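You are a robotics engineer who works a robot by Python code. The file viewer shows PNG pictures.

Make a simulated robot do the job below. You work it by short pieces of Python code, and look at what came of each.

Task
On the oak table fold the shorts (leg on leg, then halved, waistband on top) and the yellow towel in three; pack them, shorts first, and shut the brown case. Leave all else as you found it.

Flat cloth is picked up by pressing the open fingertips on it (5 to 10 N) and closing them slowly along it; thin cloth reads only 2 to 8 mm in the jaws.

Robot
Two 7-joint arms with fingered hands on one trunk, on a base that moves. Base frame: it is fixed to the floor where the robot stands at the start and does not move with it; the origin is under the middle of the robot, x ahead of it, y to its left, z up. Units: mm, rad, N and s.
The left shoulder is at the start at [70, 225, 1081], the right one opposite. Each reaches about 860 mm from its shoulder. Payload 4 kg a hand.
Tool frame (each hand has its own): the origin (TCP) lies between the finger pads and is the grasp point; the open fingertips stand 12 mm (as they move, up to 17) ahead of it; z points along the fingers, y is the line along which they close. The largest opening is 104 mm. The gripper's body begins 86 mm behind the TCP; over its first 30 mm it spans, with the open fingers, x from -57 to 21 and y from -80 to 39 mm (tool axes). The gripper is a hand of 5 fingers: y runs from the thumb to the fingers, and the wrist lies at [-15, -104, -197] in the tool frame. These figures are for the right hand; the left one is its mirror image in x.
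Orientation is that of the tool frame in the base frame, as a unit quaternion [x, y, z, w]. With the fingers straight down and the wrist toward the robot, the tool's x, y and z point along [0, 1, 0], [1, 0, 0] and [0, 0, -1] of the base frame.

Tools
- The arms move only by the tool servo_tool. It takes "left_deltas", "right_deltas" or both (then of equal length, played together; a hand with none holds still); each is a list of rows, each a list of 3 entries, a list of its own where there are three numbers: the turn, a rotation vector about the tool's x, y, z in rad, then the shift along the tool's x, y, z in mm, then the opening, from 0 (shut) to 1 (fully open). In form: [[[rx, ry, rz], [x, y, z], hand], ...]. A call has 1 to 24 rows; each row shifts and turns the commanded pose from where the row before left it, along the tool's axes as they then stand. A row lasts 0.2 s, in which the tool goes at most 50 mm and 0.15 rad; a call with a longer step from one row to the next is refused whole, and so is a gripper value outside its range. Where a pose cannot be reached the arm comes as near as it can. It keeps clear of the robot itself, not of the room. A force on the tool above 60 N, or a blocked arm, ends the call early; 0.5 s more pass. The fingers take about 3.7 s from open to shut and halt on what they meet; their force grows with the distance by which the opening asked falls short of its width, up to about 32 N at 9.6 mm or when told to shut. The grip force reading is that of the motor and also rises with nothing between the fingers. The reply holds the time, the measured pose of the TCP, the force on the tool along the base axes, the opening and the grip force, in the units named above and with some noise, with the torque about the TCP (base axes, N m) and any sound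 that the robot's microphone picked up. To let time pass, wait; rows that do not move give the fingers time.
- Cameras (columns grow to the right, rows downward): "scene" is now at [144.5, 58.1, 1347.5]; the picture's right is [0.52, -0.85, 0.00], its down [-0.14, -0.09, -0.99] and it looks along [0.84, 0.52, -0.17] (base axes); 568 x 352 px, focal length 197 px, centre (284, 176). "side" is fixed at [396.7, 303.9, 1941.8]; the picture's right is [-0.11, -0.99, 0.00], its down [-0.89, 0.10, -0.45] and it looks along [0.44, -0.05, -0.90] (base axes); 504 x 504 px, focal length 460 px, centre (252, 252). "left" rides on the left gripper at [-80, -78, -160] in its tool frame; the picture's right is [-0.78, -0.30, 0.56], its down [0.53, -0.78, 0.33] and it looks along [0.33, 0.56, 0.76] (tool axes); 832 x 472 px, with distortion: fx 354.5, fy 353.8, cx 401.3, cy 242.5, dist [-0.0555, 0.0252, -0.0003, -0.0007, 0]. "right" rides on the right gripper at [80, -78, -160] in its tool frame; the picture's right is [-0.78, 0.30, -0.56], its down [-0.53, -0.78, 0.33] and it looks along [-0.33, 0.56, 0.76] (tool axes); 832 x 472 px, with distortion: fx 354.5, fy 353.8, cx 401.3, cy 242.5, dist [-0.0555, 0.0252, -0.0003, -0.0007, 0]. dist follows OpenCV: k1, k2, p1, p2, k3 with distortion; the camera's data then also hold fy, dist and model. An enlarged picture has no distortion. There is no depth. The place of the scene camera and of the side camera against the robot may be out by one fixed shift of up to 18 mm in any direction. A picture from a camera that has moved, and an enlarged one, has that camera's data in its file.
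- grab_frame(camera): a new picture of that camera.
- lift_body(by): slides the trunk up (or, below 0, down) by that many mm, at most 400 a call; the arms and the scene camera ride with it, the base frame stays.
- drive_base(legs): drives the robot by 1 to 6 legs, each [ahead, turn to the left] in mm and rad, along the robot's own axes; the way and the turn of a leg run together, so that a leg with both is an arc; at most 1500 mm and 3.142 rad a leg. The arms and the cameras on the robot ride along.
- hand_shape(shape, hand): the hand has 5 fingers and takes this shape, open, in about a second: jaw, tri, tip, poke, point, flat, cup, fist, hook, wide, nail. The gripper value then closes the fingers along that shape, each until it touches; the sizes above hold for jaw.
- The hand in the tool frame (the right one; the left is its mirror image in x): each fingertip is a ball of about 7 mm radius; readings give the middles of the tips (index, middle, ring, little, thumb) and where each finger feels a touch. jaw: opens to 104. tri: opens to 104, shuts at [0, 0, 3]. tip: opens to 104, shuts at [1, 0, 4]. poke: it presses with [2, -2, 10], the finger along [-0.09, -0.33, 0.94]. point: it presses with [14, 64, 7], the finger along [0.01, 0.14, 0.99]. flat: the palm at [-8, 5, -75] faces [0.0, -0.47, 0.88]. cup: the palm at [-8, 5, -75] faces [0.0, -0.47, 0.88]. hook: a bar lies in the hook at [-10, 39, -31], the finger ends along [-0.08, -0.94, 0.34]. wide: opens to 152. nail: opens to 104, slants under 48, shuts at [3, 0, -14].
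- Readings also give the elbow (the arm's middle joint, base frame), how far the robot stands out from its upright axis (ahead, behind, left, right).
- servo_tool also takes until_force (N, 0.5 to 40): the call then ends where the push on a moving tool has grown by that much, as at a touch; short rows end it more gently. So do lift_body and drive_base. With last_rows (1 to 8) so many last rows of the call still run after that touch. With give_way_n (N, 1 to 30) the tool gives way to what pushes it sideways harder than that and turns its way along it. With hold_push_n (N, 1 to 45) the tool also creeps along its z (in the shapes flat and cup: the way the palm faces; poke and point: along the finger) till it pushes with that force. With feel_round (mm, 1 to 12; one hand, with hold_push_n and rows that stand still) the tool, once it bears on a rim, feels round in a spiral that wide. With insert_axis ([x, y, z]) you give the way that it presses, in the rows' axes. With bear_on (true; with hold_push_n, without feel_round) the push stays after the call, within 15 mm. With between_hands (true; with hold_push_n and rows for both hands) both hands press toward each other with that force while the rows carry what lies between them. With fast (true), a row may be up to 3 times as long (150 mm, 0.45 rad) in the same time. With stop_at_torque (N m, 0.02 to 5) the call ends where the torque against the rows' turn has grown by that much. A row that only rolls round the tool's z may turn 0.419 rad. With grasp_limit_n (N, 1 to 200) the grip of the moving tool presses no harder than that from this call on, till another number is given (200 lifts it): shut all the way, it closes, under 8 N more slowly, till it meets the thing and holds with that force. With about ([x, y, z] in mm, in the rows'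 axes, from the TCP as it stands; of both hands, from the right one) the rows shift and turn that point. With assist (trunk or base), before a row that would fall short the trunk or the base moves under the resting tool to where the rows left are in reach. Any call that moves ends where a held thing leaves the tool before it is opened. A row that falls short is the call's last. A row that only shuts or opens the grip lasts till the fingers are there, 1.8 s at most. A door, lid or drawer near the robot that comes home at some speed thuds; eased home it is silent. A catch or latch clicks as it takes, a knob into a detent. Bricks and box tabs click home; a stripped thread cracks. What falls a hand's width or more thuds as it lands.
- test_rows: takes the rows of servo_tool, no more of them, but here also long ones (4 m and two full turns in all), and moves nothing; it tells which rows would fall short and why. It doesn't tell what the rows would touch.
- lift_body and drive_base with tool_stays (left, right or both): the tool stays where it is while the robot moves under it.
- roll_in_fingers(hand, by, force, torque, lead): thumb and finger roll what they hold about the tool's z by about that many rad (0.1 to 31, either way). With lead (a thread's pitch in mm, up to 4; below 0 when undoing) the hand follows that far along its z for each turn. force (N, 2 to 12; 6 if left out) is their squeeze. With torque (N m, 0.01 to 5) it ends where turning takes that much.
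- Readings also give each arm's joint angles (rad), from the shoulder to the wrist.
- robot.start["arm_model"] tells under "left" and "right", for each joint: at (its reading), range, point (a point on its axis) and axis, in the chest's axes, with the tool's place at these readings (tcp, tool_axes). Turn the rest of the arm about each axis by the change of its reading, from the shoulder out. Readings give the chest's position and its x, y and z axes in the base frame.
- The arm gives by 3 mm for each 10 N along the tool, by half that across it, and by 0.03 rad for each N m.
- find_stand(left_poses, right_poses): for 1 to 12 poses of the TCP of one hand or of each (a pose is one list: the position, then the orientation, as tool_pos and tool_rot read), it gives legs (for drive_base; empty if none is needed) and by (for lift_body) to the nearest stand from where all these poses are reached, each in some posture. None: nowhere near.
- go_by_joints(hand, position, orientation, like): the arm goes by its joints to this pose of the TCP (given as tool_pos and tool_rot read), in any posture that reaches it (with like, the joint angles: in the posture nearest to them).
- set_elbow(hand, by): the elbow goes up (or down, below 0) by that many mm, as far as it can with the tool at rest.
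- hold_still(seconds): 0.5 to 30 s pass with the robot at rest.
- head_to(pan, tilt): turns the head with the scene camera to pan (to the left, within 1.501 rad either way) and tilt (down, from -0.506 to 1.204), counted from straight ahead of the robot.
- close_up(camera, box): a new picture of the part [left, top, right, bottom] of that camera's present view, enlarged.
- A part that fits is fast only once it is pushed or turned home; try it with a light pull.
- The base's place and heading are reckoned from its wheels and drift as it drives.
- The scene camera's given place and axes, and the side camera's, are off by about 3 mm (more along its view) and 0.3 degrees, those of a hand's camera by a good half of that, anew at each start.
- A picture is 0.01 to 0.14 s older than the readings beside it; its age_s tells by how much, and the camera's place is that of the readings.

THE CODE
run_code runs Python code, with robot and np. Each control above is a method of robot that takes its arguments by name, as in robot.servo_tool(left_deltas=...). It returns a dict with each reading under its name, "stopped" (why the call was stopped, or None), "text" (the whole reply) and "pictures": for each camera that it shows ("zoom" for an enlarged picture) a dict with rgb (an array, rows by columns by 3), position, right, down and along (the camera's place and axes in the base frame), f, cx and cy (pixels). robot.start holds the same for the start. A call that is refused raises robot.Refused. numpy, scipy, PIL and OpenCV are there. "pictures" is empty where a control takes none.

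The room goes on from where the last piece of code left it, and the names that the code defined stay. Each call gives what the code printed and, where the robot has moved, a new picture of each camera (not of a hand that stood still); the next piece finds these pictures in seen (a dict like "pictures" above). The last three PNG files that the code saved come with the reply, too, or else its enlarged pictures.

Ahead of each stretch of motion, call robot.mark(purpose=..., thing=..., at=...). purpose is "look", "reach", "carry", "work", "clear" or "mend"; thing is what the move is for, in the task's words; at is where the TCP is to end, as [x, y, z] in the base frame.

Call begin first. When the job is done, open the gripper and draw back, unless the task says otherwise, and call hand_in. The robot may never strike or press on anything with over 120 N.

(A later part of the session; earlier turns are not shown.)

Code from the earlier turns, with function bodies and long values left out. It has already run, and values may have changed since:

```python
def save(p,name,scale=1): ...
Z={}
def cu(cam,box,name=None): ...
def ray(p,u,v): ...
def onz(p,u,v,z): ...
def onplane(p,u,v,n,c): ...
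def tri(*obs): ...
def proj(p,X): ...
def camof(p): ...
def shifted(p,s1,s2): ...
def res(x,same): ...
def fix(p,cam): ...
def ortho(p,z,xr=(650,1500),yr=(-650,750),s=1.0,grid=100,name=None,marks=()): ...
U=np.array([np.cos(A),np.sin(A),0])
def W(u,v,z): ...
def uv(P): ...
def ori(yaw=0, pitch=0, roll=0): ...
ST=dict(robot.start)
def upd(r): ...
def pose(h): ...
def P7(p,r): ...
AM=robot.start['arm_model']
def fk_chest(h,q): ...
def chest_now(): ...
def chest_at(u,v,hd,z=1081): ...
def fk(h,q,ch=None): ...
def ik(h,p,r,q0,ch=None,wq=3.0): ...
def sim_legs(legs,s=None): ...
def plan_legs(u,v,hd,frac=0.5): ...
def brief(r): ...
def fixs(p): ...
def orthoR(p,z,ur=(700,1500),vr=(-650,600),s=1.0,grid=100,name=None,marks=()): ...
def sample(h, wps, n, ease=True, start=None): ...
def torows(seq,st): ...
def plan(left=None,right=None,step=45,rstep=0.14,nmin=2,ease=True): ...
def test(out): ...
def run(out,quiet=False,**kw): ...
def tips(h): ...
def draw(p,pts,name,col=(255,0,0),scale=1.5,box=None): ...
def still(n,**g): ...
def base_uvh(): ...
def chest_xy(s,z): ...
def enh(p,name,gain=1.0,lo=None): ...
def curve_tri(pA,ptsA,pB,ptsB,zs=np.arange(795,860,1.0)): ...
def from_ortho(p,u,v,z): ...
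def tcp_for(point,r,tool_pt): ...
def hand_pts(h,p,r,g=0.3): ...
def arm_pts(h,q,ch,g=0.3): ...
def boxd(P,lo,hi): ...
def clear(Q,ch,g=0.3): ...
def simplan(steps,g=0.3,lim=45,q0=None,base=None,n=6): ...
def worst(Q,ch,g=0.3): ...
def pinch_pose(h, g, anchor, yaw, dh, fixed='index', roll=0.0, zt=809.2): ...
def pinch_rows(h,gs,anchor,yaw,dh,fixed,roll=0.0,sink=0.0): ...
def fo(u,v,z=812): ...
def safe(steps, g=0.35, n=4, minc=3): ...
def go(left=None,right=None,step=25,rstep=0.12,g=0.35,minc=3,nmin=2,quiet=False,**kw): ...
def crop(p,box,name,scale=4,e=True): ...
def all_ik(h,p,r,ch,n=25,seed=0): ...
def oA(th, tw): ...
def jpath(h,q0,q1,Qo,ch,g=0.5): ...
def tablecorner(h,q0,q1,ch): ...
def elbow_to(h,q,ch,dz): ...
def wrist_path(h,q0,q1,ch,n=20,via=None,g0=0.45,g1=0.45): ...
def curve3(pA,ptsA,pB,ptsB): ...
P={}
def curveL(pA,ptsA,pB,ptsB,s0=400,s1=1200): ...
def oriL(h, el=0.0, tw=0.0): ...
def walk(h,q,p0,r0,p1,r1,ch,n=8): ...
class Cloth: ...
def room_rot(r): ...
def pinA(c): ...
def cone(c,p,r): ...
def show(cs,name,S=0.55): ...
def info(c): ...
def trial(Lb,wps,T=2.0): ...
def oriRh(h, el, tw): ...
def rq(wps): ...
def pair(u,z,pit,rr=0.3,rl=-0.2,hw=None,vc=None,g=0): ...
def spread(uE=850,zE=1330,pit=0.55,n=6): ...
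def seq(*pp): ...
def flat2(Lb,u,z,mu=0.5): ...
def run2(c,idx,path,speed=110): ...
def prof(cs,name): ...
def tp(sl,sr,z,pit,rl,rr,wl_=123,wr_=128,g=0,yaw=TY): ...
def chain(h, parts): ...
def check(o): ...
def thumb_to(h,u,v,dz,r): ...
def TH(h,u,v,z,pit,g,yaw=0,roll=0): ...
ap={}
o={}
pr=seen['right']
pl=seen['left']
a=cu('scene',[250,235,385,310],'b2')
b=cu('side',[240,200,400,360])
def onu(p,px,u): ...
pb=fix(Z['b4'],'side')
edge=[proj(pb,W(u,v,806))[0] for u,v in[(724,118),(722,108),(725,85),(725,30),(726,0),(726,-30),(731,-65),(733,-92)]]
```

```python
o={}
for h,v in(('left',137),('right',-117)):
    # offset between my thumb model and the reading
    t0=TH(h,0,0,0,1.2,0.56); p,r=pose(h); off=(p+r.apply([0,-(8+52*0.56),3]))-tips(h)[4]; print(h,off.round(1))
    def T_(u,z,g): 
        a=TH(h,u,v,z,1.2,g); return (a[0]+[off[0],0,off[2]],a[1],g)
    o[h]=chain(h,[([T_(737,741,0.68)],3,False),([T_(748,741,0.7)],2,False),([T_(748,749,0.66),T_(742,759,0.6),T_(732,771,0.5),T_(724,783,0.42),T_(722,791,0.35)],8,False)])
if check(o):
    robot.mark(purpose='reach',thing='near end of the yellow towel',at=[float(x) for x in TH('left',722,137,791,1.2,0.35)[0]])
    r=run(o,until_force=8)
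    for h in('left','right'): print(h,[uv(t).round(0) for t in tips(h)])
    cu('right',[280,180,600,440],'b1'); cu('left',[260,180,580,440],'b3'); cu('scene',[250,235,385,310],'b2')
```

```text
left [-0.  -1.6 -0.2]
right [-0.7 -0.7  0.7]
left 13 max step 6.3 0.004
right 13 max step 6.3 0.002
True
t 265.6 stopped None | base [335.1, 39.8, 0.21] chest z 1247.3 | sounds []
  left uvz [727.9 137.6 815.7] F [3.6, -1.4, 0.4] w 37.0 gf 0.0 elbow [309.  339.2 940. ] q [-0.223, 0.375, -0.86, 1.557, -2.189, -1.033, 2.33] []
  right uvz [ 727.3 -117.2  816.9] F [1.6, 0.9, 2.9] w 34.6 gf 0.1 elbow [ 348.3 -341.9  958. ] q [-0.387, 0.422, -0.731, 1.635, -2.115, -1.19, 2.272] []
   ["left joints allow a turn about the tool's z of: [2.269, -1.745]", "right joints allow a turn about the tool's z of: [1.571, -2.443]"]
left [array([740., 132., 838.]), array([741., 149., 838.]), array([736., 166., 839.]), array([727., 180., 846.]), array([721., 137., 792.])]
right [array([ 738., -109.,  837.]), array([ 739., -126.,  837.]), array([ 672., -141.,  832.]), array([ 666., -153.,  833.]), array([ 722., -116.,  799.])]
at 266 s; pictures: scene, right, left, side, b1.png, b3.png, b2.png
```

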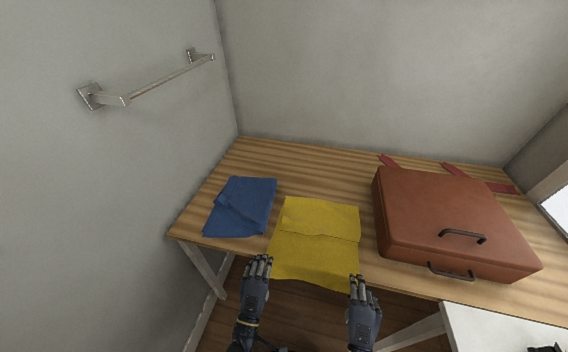

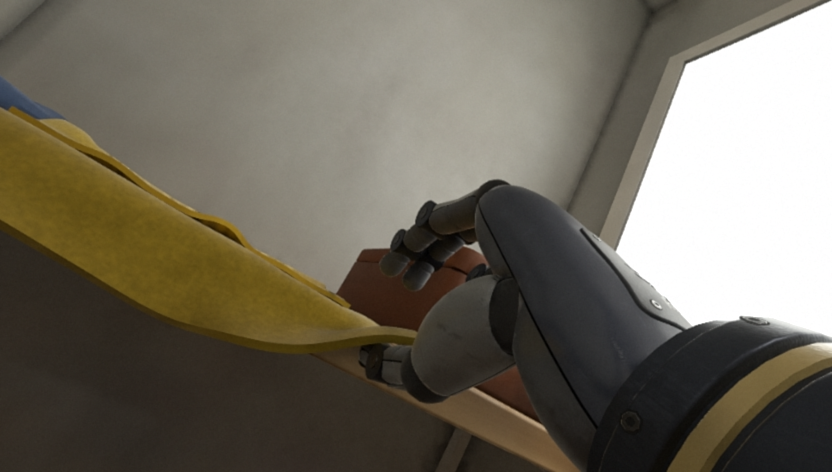

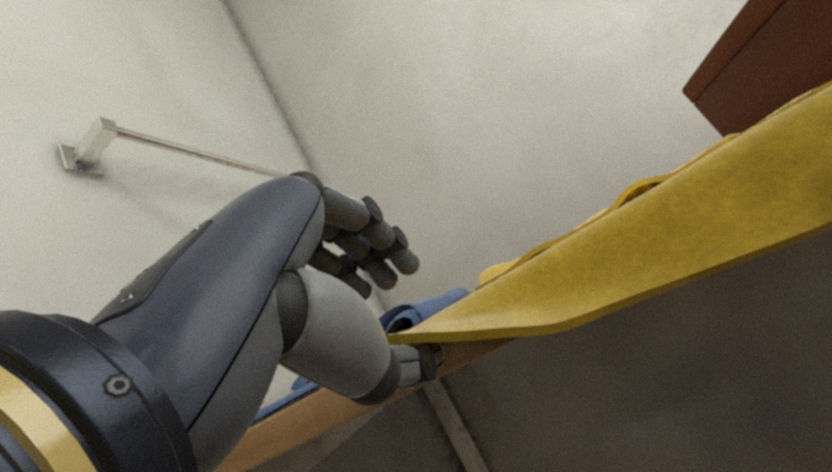

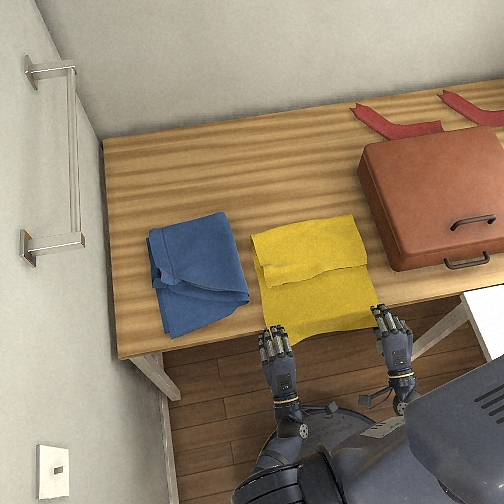

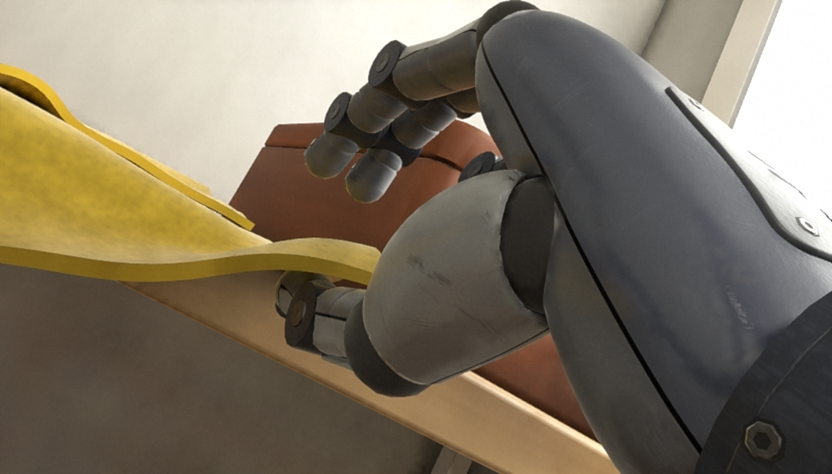

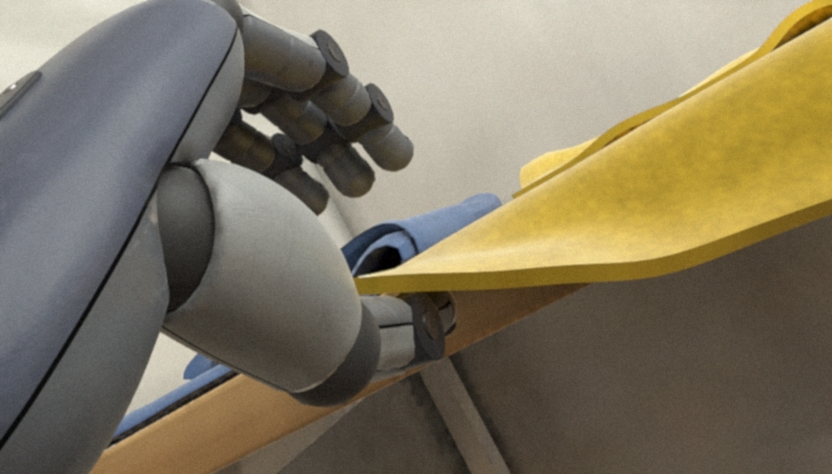

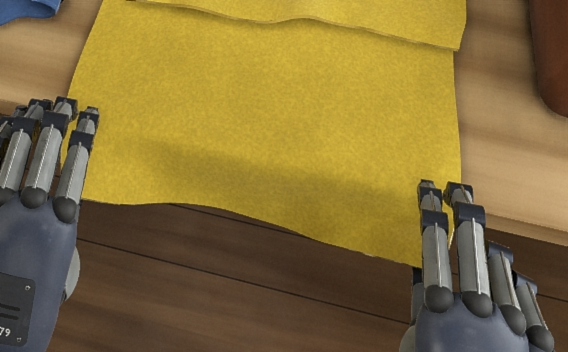

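```python
o={}
for h in('left','right'):
    p,r=pose(h); o[h]=chain(h,[([(p+[0,0,-6],r,0.06)],5,False),([(None,None,0.0)],1,False)])+[[[0,0,0],[0,0,0],0.0]]*2
robot.mark(purpose='reach',thing='near end of the yellow towel',at=[float(x) for x in pose('left')[0]+[0,0,-6]])
r=run(o)
for h in('left','right'): print(h,ST[h+'_fingertips'])
cu('right',[280,180,600,440],'b1'); cu('left',[260,180,580,440],'b3'); cu('scene',[250,235,385,310],'b2')
```

```text
t 269.1 stopped None | base [335.1, 39.8, 0.21] chest z 1247.3 | sounds []
  left uvz [728.4 137.2 809.8] F [2.8, 0.2, 4.4] w 0.0 gf 31.7 elbow [311.8 336.9 939. ] q [-0.215, 0.368, -0.867, 1.529, -2.196, -1.047, 2.346] []
  right uvz [ 727.9 -117.4  811.2] F [-0.1, 1.2, 3.6] w 0.0 gf 31.4 elbow [ 350.6 -339.1  956. ] q [-0.377, 0.417, -0.737, 1.609, -2.121, -1.201, 2.288] []
   ["left joints allow a turn about the tool's z of: [2.269, -1.745]", "right joints allow a turn about the tool's z of: [1.396, -2.443]"]
left [[-6.7, 6.7, 4.7], [11.8, 1.1, 5.1], [27.6, -0.1, 1.0], [41.8, 2.2, -12.5], [1.1, -8.6, 3.7]]
right [[9.2, 3.7, 4.2], [-7.7, 3.7, 5.6], [-24.6, -6.1, -64.6], [-37.1, -5.7, -70.0], [-1.5, -7.6, 2.3]]
at 269 s; pictures: scene, right, left, side, b1.png, b3.png, b2.png
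```

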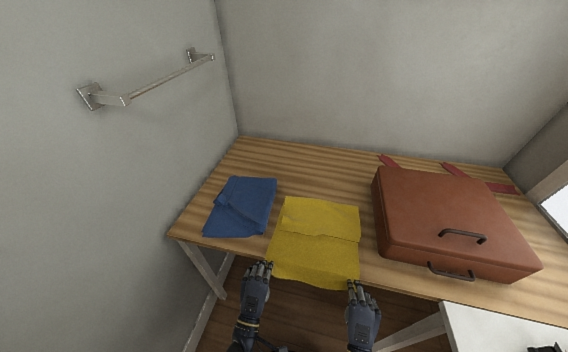

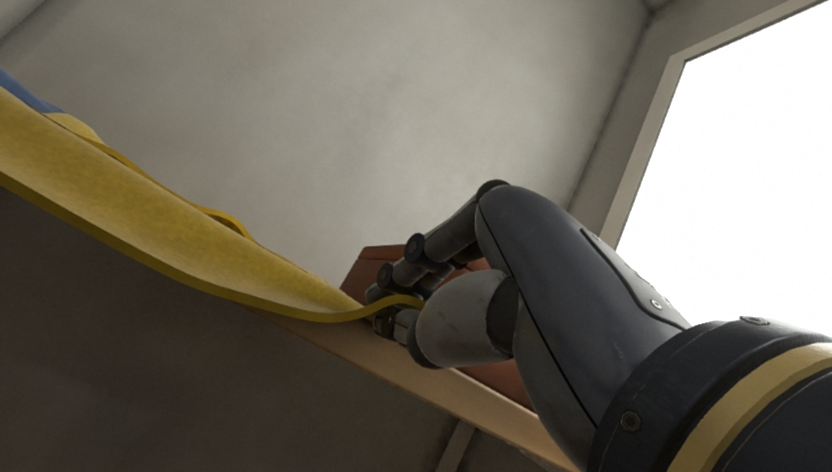

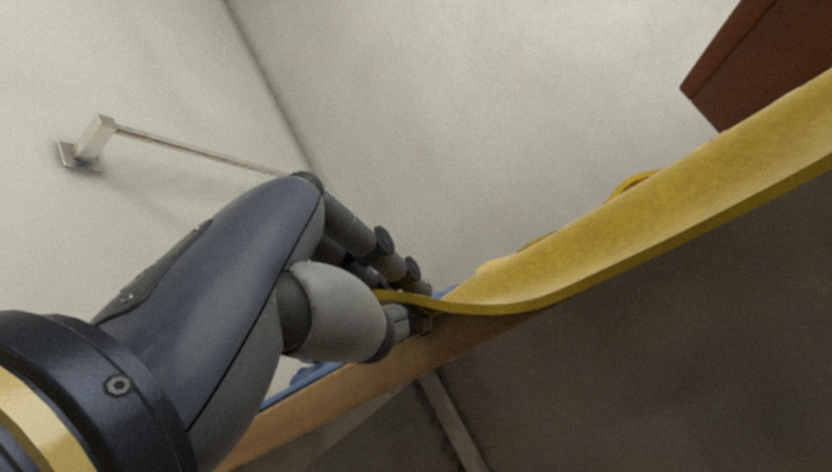

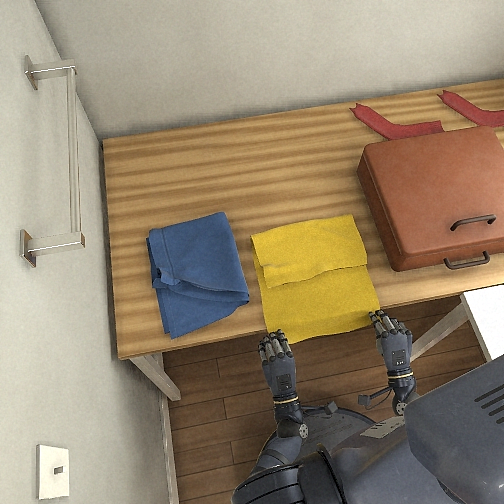

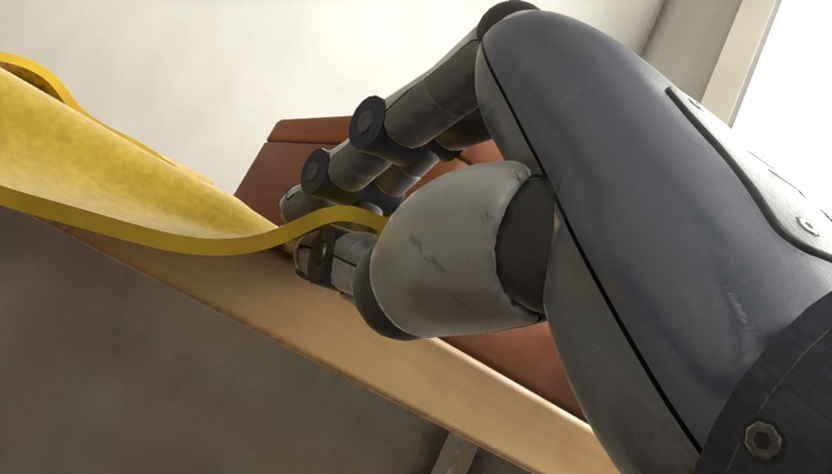

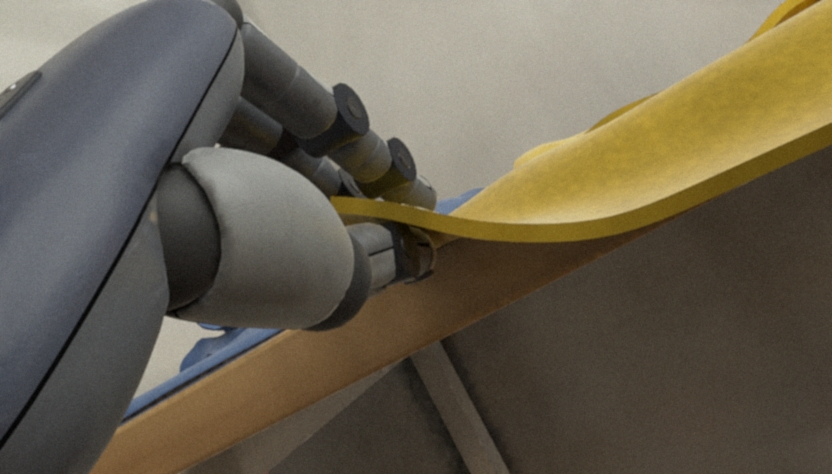

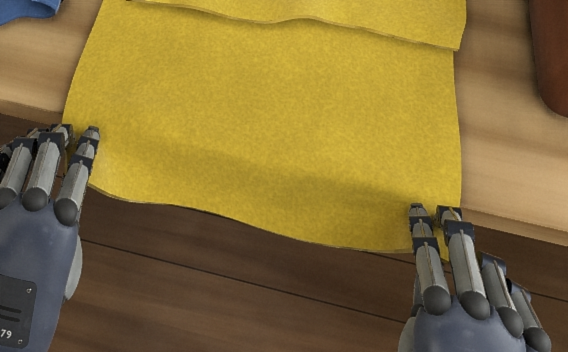

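```python
def fw(u,z,pit,k,g=0): return (W(u-7*k,136,z),ori(0,pit,0),g),(W(u+7*k,-116.5,z),ori(0,pit,0),g)
wps=seq(fw(748,862,0.95,0.1),fw(795,905,0.6,0.25),fw(855,918,0.3,0.5),fw(915,895,0,0.7),fw(958,858,-0.22,0.9),fw(982,830,-0.35,1))
robot.mark(purpose='work',thing='yellow towel',at=[float(x) for x in wps['left'][-1][0]])
r=go(**wps,step=22,rstep=0.1,g=0.05)
if r:
    b=cu('side',[230,180,400,340]); Z['b2']=b
    orthoR(fix(b,'side'),812,(760,1100),(-200,240),2.0,50,'o1.png')
```

```text
servo base [ 337.3   10.2 1247.3] 0.122 near: {'r:case': 27, 'l:shorts': 4, 'l:table': 39, 'r:table': 39, 'arms': 44}
    left tcp [975. 136. 830.] elb [ 647.  240. 1053.] wr [ 944.  151. 1051.] err 0.1 q [ 0.89 -0.07 -0.54  0.8   0.28 -1.34  0.32]
    right tcp [ 989. -116.  830.] elb [ 671. -246. 1021.] wr [ 958. -131. 1051.] err 0.0 q [ 0.74  0.24 -0.46  1.11  0.36 -1.45  0.41]
t 274.0 stopped None | base [335.1, 39.8, 0.21] chest z 1247.6 | sounds []
  left uvz [974.8 136.5 830.9] F [-0.6, -0.6, 1.1] w 0.0 gf 31.5 elbow [ 653.1  256.5 1064. ] q [0.937, -0.012, -0.733, 0.794, 0.452, -1.312, 0.396] []
  right uvz [ 988.7 -114.1  831.2] F [-3.0, 0.8, 1.8] w 0.0 gf 32.4 elbow [ 667.8 -236.6 1016. ] q [0.719, 0.202, -0.389, 1.119, 0.302, -1.468, 0.372] []
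   ["left joints allow a turn about the tool's z of: [0.698, -0.698]", "right joints allow a turn about the tool's z of: [1.222, -1.047]"]
at 274 s; pictures: scene, right, left, side, o1.png
```

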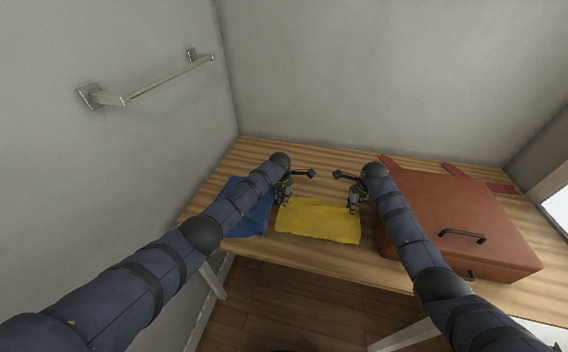

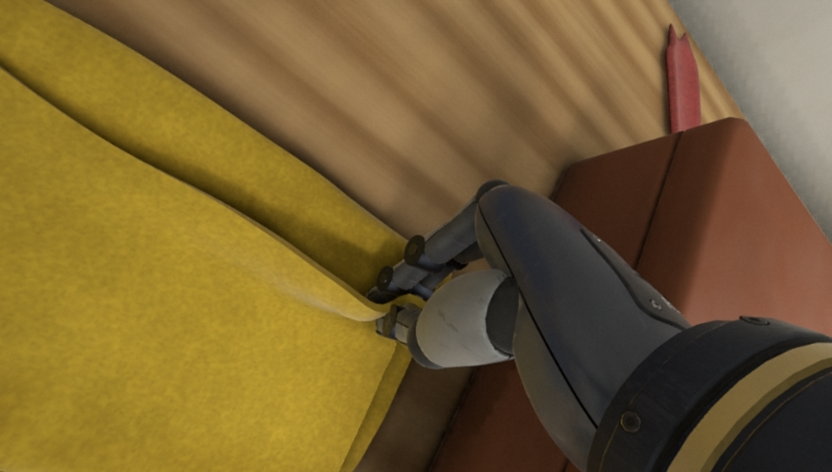

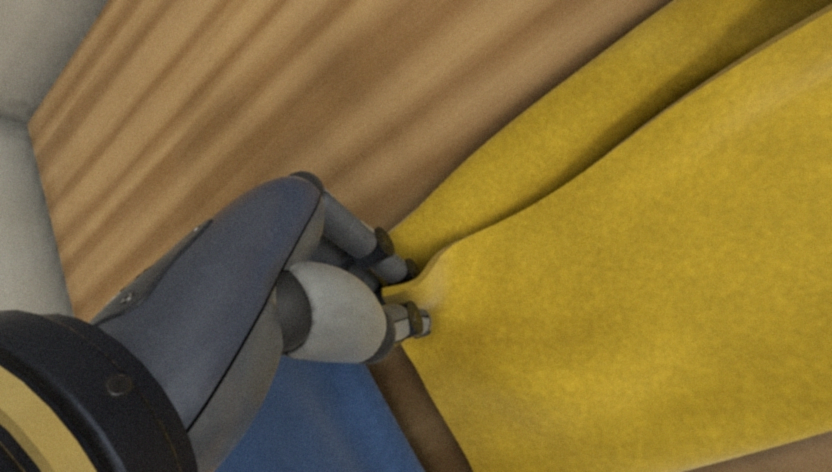

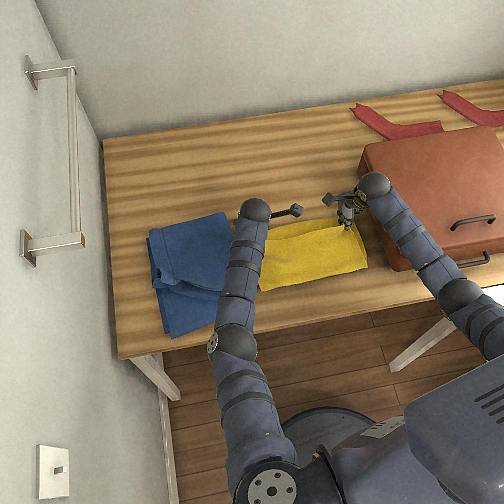

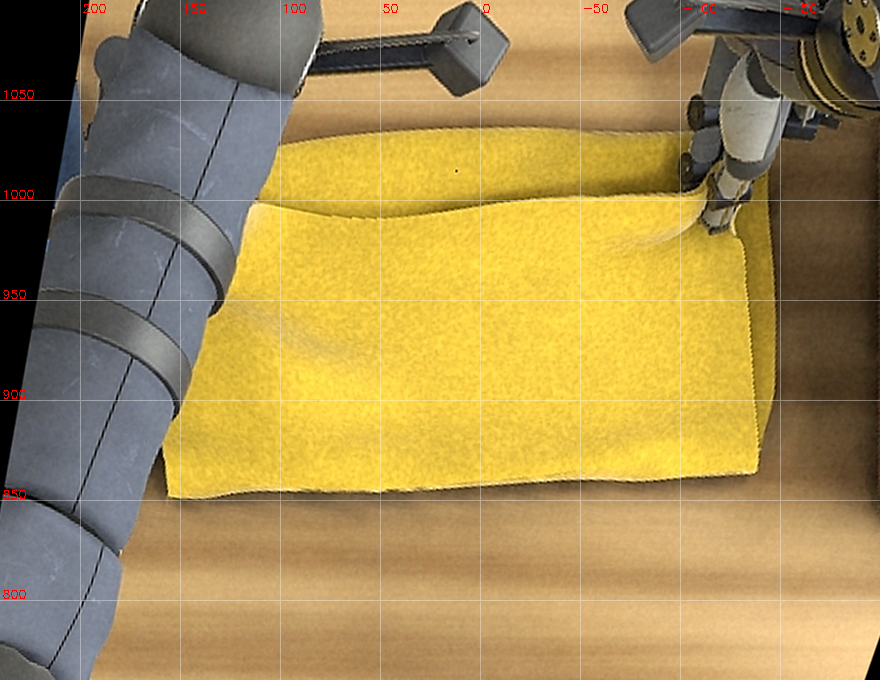

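```python
o={}; wp={}
for h,u,v in(('left',987,130),('right',1002,-122)):
    a=(W(u,v,829),ori(0,-0.33,0),0.0); b=(W(u+6,v,831),ori(0,-0.25,0),0.2); c=(W(u+42,v,831),ori(0,0.0,0),0.33); d=(W(u+52,v,850),ori(0,0.08,0),0.35); e=(W(u+35,v,905),ori(0,0.2,0),0.35)
    wp[h]=[a,b,c,d,e]; o[h]=chain(h,[([a],3,False),([b],4,False),([c,d,e],9,False)])
ok=safe([('servo',wp)],g=0.3,minc=-5)
if check(o) and ok:
    robot.mark(purpose='clear',thing='yellow towel',at=[float(x) for x in wp['left'][-1][0]])
    r=run(o)
    b=cu('side',[230,180,400,340]); Z['b2']=b; a=cu('scene',[255,170,385,260]); Z['b1']=a
    orthoR(fix(b,'side'),812,(760,1100),(-200,240),2.0,50,'o1.png'); orthoR(fixs(a),812,(760,1100),(-200,240),2.0,50,'o2.png')
```

```text
servo base [ 337.3   10.2 1247.6] 0.122 near: {'r:case': 21, 'l:shorts': 10, 'l:table': 35, 'r:table': 35, 'arms': 44}
    left tcp [1022.  130.  905.] elb [ 617.  301. 1026.] wr [ 880.  145. 1078.] err 0.0 q [ 0.79  0.13 -0.77  1.28  0.14 -1.08  0.64]
    right tcp [1037. -122.  905.] elb [ 628. -268.  988.] wr [ 895. -137. 1078.] err 0.0 q [ 0.56  0.29 -0.38  1.5   0.08 -1.17  0.5 ]
left 16 max step 22.3 0.056
right 16 max step 22.3 0.056
True
t 278.3 stopped None | base [335.1, 39.8, 0.21] chest z 1247.3 | sounds []
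  left uvz [1022.4  129.7  904.7] F [0.2, -0.4, -0.4] w 35.4 gf 0.1 elbow [ 619.5  308.7 1032. ] q [0.817, 0.159, -0.831, 1.272, 0.175, -1.072, 0.682] []
  right uvz [1037.2 -123.1  904.3] F [-1.1, 3.1, 1.7] w 35.2 gf 0.1 elbow [ 627.8 -269.2  987.1] q [0.559, 0.286, -0.377, 1.499, 0.068, -1.166, 0.496] []
   ["left joints allow a turn about the tool's z of: [1.571, -1.222]", "right joints allow a turn about the tool's z of: [1.92, -2.094]"]
at 278 s; pictures: scene, right, left, side, o1.png, o2.png
```

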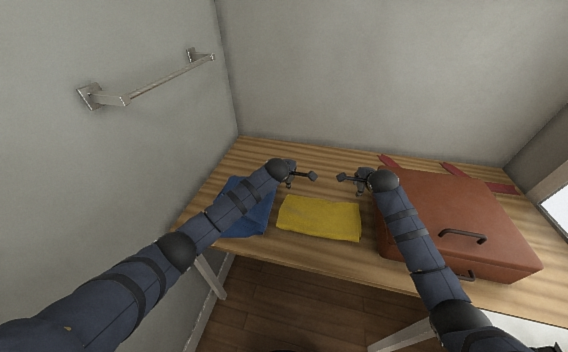

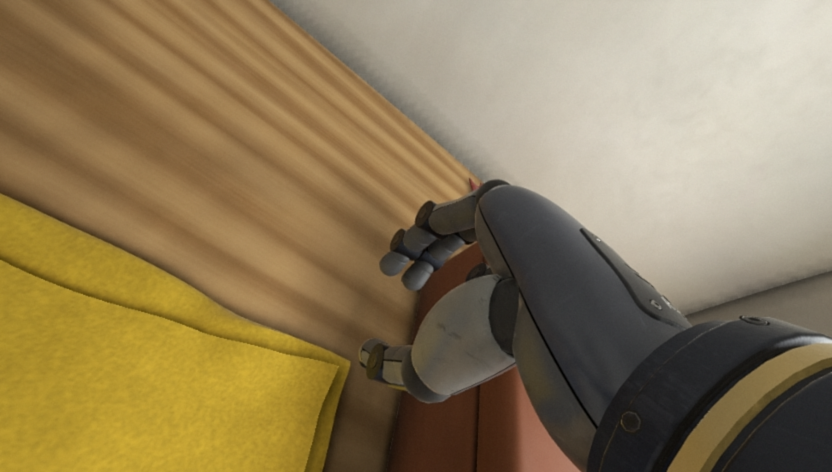

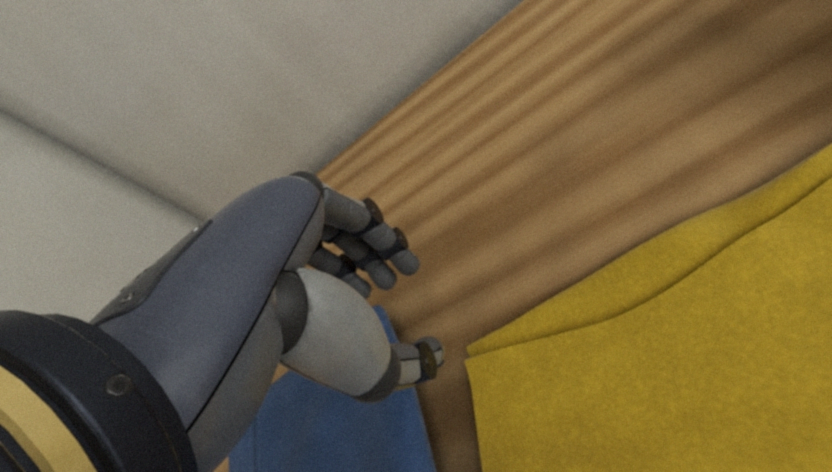

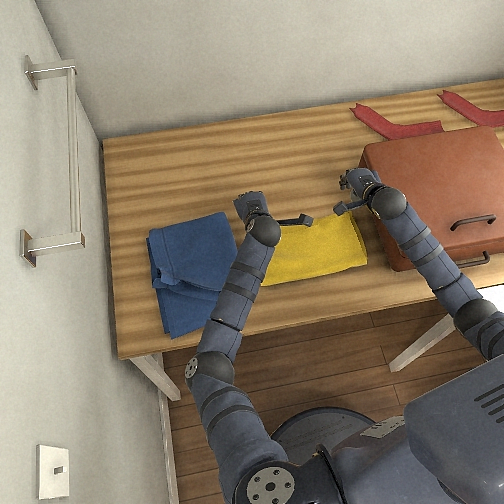

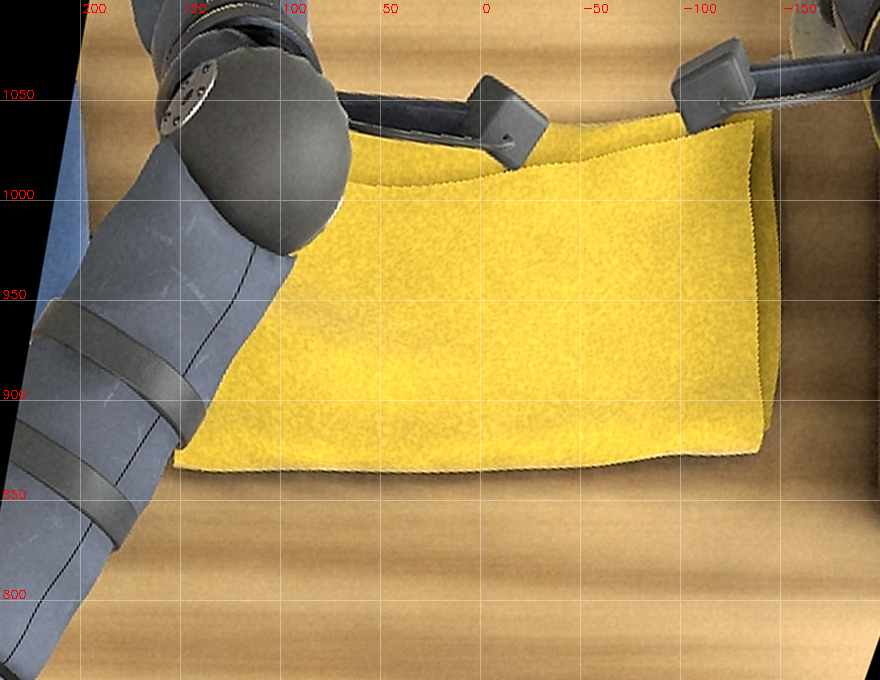

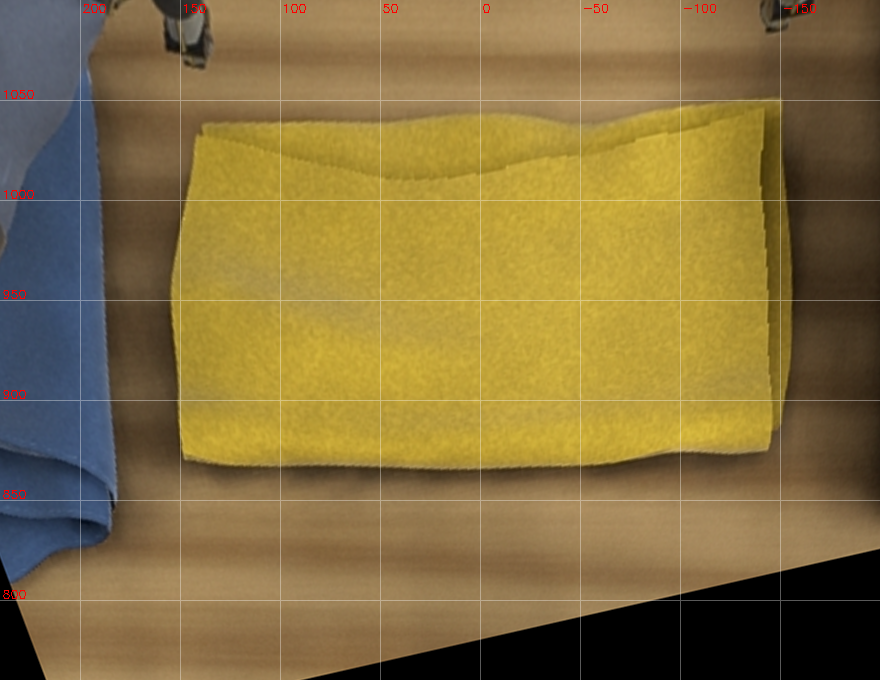

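```python
a=cu('scene',[360,140,568,300],'c1')
b=cu('scene',[415,215,505,290],'c2')
c=cu('side',[350,110,504,290],'c3')
```

```text
at 278 s; pictures: c1.png, c2.png, c3.png
```

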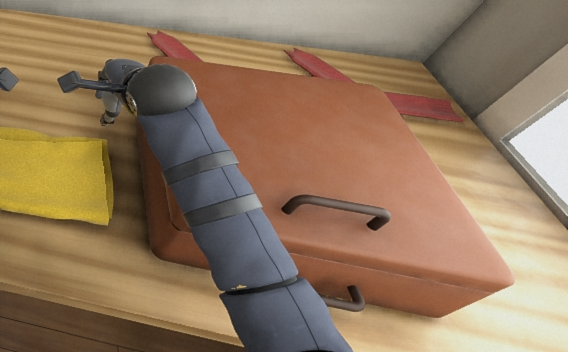

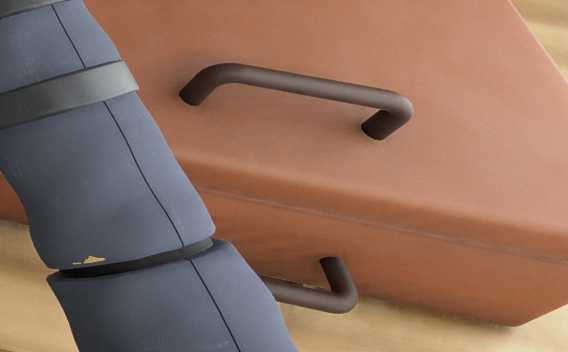

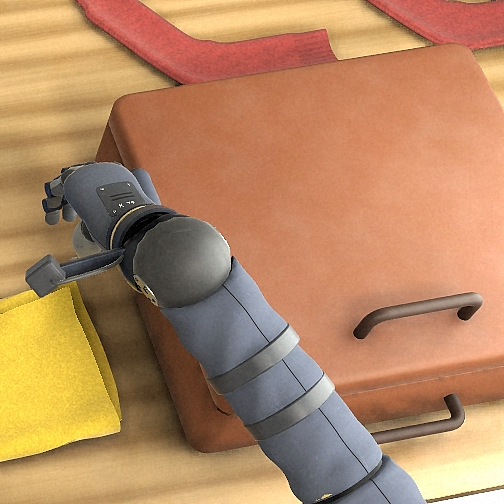

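```python
c=cu('side',[440,200,504,275],'c4'); pb=fix(c,'side'); pa=fixs(Z['c2'])
P['right']=robot.grab_frame(camera='right')['pictures']['right']
```

```text
at 278 s; pictures: c4.png
```

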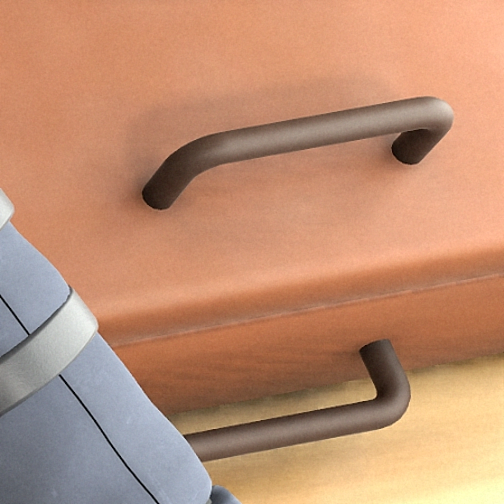

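```python
for nm,a_,b_ in[('footL',(191,96),(157,196)),('footR',(373,130),(407,150)),('barL',(225,73),(208,151)),('barR',(398,103),(432,113)),('front foot R',(332,263),(376,350))]:
    X,e=tri((pa,*a_),(pb,*b_)); print(nm,uv(X),e)
o,d=ray(pa,310,76);o2,d2=ray(pa,308,96); X=onz(pa,310,86,952); print('bar dia',np.linalg.norm(np.cross(d,d2))*np.linalg.norm(X-o))
p1=fixs(Z['c1']); p3=fix(Z['c3'],'side')
for nm,a_,b_ in[('back left top',(157,58),(120,98)),('back right top',(378,86),(462,46))]:
    X,e=tri((p1,*a_),(p3,*b_)); print(nm,uv(X),e)
print('front right top',uv(onz(p1,513,280,912)),'front right bottom',uv(onz(p1,441,316,800)),'front left bottom',uv(onz(p1,160,260,800)),uv(onz(p3,200,452,800)))
print('socks',[uv(onz(p3,*px,803)).round(0).tolist() for px in[(185,84),(335,62),(328,30),(205,42),(95,25),(450,42),(385,15)]])
cu('right',[380,170,640,470],'c5')
```

```text
footL [ 877.  -338.3  928.8] [2.2, 2.2]
footR [ 878.2 -438.6  926.7] [1.6, 1.6]
barL [ 881.7 -349.3  950.4] [0.6, 0.6]
barR [ 877.4 -433.2  956.8] [1.6, 1.6]
front foot R [ 830.4 -441.6  850.7] [1.4, 1.4]
bar dia 11.718963776537239
back left top [1195.1 -223.4  902.1] [4.1, 4.1]
back right top [1172.4 -571.2  925.4] [3.3, 3.3]
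front right top [ 847.2 -584.1  912. ] front right bottom [ 844.6 -584.4  800. ] front left bottom [ 841.5 -221.2  800. ] [ 842.3 -212.2  800. ]
socks [[1273.0, -342.0, 803.0], [1270.0, -518.0, 803.0], [1316.0, -528.0, 803.0], [1326.0, -384.0, 803.0], [1375.0, -269.0, 803.0], [1273.0, -658.0, 803.0], [1325.0, -601.0, 803.0]]
at 278 s; pictures: c5.png
```

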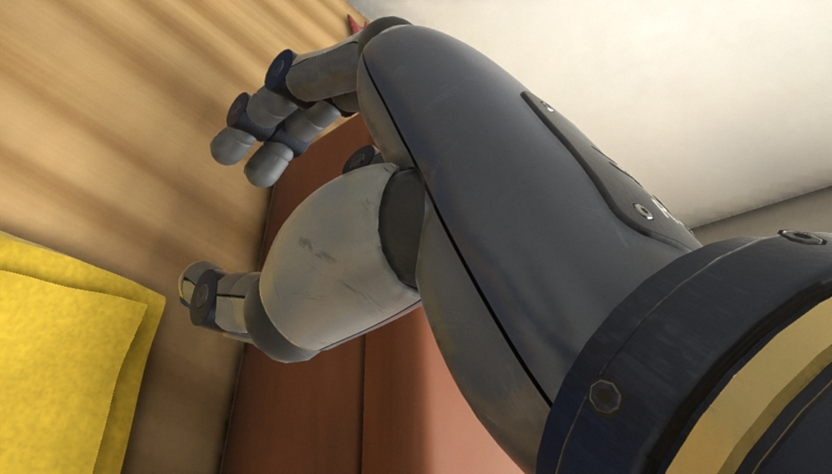

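```python
HG=np.array([1190.,889.]); BAR=np.array([878.,955.]); VB=-388.
def lidpose(th,phi,depth=8,g=0,hg=None,bar=None,v=None,roll=0):
    hg=HG if hg is None else hg; bar=BAR if bar is None else bar
    d=bar-hg; c,s=np.cos(th),np.sin(th); b=hg+[d[0]*c+d[1]*s,-d[0]*s+d[1]*c]
    r=ori(0,phi-th,roll); return (W(b[0],VB if v is None else v,b[1])+r.apply([0,0,depth]),r,g)
qR=np.array(ST['right_joint angles'])
lo,hi=np.array(AM['right']['range']).T
for (u,v,hd) in[(540,-80,0.3),(540,-80,0.55),(565,-80,0.3),(565,-80,0.55),(565,-40,0.55)]:
  for cz in(1300,1400):
    chz=chest_at(u,v,hd,cz)
    for ph0,ph1 in[(0.6,1.35)]:
        q=np.array([-0.5,0.7,-0.3,1.8,0,-0.8,0.5]); out=[]
        for th in np.radians([0,0,15,30,45,60,75,90,100,105,110]):
            p,r,_=lidpose(th,ph0+(ph1-ph0)*min(1,th/1.75)); q,e,er=ik('right',p,r,q,chz,wq=2); out.append((round(e+300*er),q.round(2),uv(fk('right',q,chz)[2][3]).round(0)))
        print((u,v,hd,cz),[o[0] for o in out[1:]],out[1][1],out[1][2],out[4][1],out[8][1])
print(ST['stands out'])
```

```text
(540, -80, 0.3, 1300) [0, 44, 61, 48, 85, 68, 19, 0, 38, 83] [-1.14 -0.04  0.55  2.37 -1.65  0.13  2.11] [ 392. -360. 1148.] [ 0.22  0.33  0.83  2.48 -2.62  2.01  3.  ] [ 1.52  0.55 -0.2   0.43 -2.86  1.7   3.  ]
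(540, -80, 0.3, 1400) [0, 0, 5, 0, 0, 0, 0, 18, 69, 120] [-1.02  0.05  0.39  2.03  0.01  0.17  0.37] [ 420. -376. 1213.] [-0.85  0.94  0.81  2.44  0.7  -1.15  0.72] [-1.15  2.57  0.08  0.75  2.85 -0.94 -0.1 ]
(540, -80, 0.55, 1300) [0, 19, 51, 47, 92, 89, 30, 0, 1, 45] [-1.15 -0.4   0.83  2.29 -1.04  0.37  1.55] [ 421. -282. 1162.] [-0.06  0.4   1.37  2.5  -2.35  2.01  3.  ] [ 1.21  0.88  0.09  0.83 -2.86  1.91  2.97]
(540, -80, 0.55, 1400) [26, 0, 0, 0, 5, 16, 0, 0, 0, 40] [-1.15 -0.05  0.43  1.97 -2.52 -0.35  3.  ] [ 462. -383. 1249.] [-0.27  0.19  1.25  2.48 -2.43  1.71  3.  ] [ 0.92  0.82  0.28  0.91 -2.86  1.78  2.97]
(565, -80, 0.3, 1300) [0, 50, 78, 57, 99, 91, 31, 10, 11, 56] [-1.15 -0.19  0.61  2.37 -1.31  0.27  1.73] [ 405. -313. 1152.] [ 0.15  0.33  0.91  2.51 -2.53  2.01  3.  ] [ 1.36  0.58 -0.09  0.71 -2.86  1.85  3.  ]
(565, -80, 0.3, 1400) [0, 0, 20, 0, 0, 0, 0, 0, 42, 93] [-1.08  0.02  0.38  2.03  0.03  0.24  0.34] [ 432. -371. 1230.] [-0.82  0.8   0.83  2.51  0.71 -1.21  0.61] [-1.15  2.41  0.44  0.83  2.39 -0.99  0.08]
(565, -80, 0.55, 1300) [25, 19, 61, 53, 102, 107, 57, 2, 0, 18] [-1.15 -0.4   0.86  2.24 -0.96  0.44  1.49] [ 445. -282. 1162.] [-0.13  0.39  1.47  2.51 -2.23  2.01  3.  ] [ 1.07  0.89  0.18  1.01 -2.83  2.01  3.  ]
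(565, -80, 0.55, 1400) [0, 0, 7, 6, 13, 31, 0, 0, 0, 13] [-1.15 -0.24  0.58  1.96 -0.16  0.41  0.59] [ 461. -328. 1254.] [-0.35  0.15  1.31  2.51 -2.35  1.69  3.  ] [ 0.79  0.8   0.38  1.08 -2.86  1.87  2.99]
(565, -40, 0.55, 1300) [2, 0, 19, 32, 79, 81, 33, 0, 0, 30] [-1.15 -0.4   0.96  2.19 -0.9   0.51  1.49] [ 445. -244. 1164.] [-0.19  0.45  1.56  2.45 -2.16  2.01  3.  ] [ 1.09  0.98  0.13  0.93 -2.75  1.95  2.96]
(565, -40, 0.55, 1400) [0, 0, 0, 0, 0, 12, 0, 0, 0, 26] [-1.15 -0.18  0.66  1.88 -0.19  0.46  0.7 ] [ 468. -307. 1253.] [-0.48  0.21  1.38  2.43 -2.23  1.58  3.  ] [ 0.79  0.88  0.37  0.99 -2.8   1.82  2.94]
[750.0, 270.0, 340.0, 380.0]
at 278 s; pictures: none, as the robot has not moved
```

```python
cu('side',[200,330,504,504],'t1')
bu,bv,bh=base_uvh()
def probe(h,az,z,rads):
    out=[]
    for rad in rads:
        a=bh+az; P_=W(bu+rad*np.cos(a),bv+rad*np.sin(a),z)
        # fingers pointing down and inward
        sg=1 if h=='left' else -1
        r_=ori(a+np.pi+sg*0.9,0.25,0)
        mid=(W(bu+420*np.cos(bh+az*0.7),bv+420*np.sin(bh+az*0.7),950),ori(bh-sg*0.5,0,0),0.0)
        rows=torows([mid,(P_,r_,0.0)],pose(h))
        t=robot.test_rows(**{h+'_deltas':rows})['text']; out.append((rad,t.split('\n')[0][:170]))
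    return out
for az in(0.6,1.2):
    for x in probe('left',az,790,[220,170,130]): print(az,x)
```

```text
0.6 (220, 'every row is in reach')
0.6 (170, 'every row is in reach')
0.6 (130, 'left hand would fall short: row 2 (row 2: joint 4 at its end (1 is at the shoulder); short by 283.0 mm and 0.977 rad; another posture of the arm reaches the last pose; wi')
1.2 (220, 'left hand would fall short: row 1, 2 (row 1: joint 4 at its end (1 is at the shoulder); short by 76.0 mm and 0.052 rad; another posture of the arm reaches the last pose; ')
1.2 (170, 'left hand would fall short: row 1, 2 (row 1: joint 4 at its end (1 is at the shoulder); short by 76.0 mm and 0.052 rad; another posture of the arm reaches the last pose; ')
1.2 (130, 'left hand would fall short: row 1, 2 (row 1: joint 4 at its end (1 is at the shoulder); short by 76.0 mm and 0.052 rad; another posture of the arm reaches the last pose; ')
at 278 s; pictures: scene, side, t1.png
```

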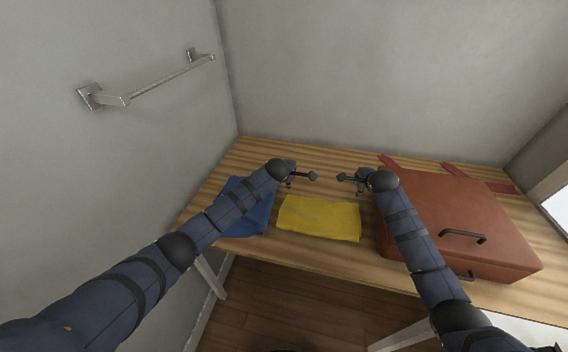

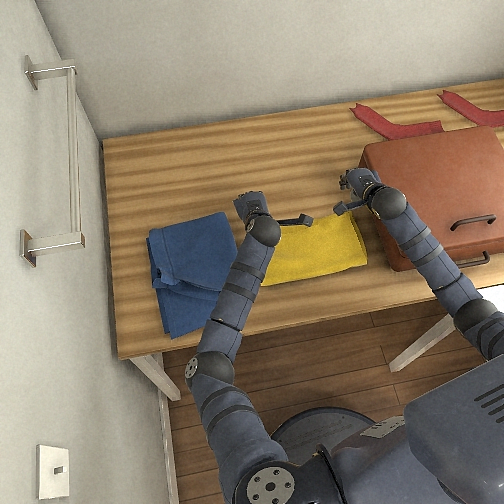

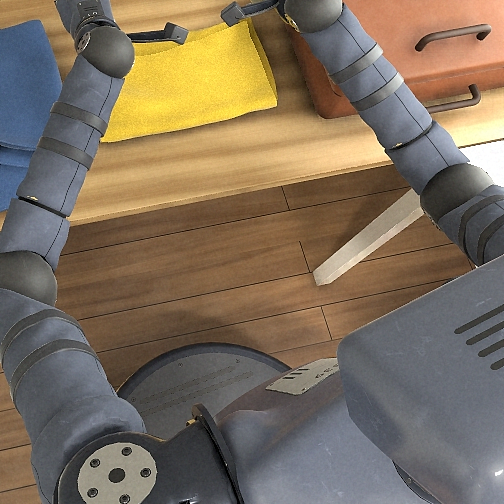

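```python
pt=fix(Z['t1'],'side')
for px in[(215,412),(240,395),(290,368),(335,360)]:
    out=[]
    for z in(800,1000,1150):
        X=uv(onz(pt,*px,z)); d=X[:2]-[bu,bv]; out.append((round(np.hypot(*d)),round(np.arctan2(d[1],d[0])-bh,2)))
    print(px,out)
print('leg foot',uv(onz(pt,320,280,0)).round(0))
for z in(100,200,300): print('base rim',z,[round(np.hypot(*(uv(onz(pt,*px,z))[:2]-[bu,bv]))) for px in[(120,392),(170,353),(230,342),(285,362)]])
print({k:v for k,v in robot.start['arm_model'].items() if k not in('left','right')})
```

```text
(215, 412) [(133, np.float64(0.42)), (149, np.float64(0.63)), (164, np.float64(0.76))]
(240, 395) [(132, np.float64(0.1)), (139, np.float64(0.4)), (151, np.float64(0.59))]
(290, 368) [(157, np.float64(-0.44)), (137, np.float64(-0.09)), (136, np.float64(0.21))]
(335, 360) [(186, np.float64(-0.79)), (144, np.float64(-0.47)), (127, np.float64(-0.13))]
leg foot [ 717. -392.    0.]
base rim 100 [262, 274, 295, 307]
base rim 200 [260, 265, 278, 283]
base rim 300 [258, 257, 261, 260]
{}
at 278 s; pictures: none, as the robot has not moved
```

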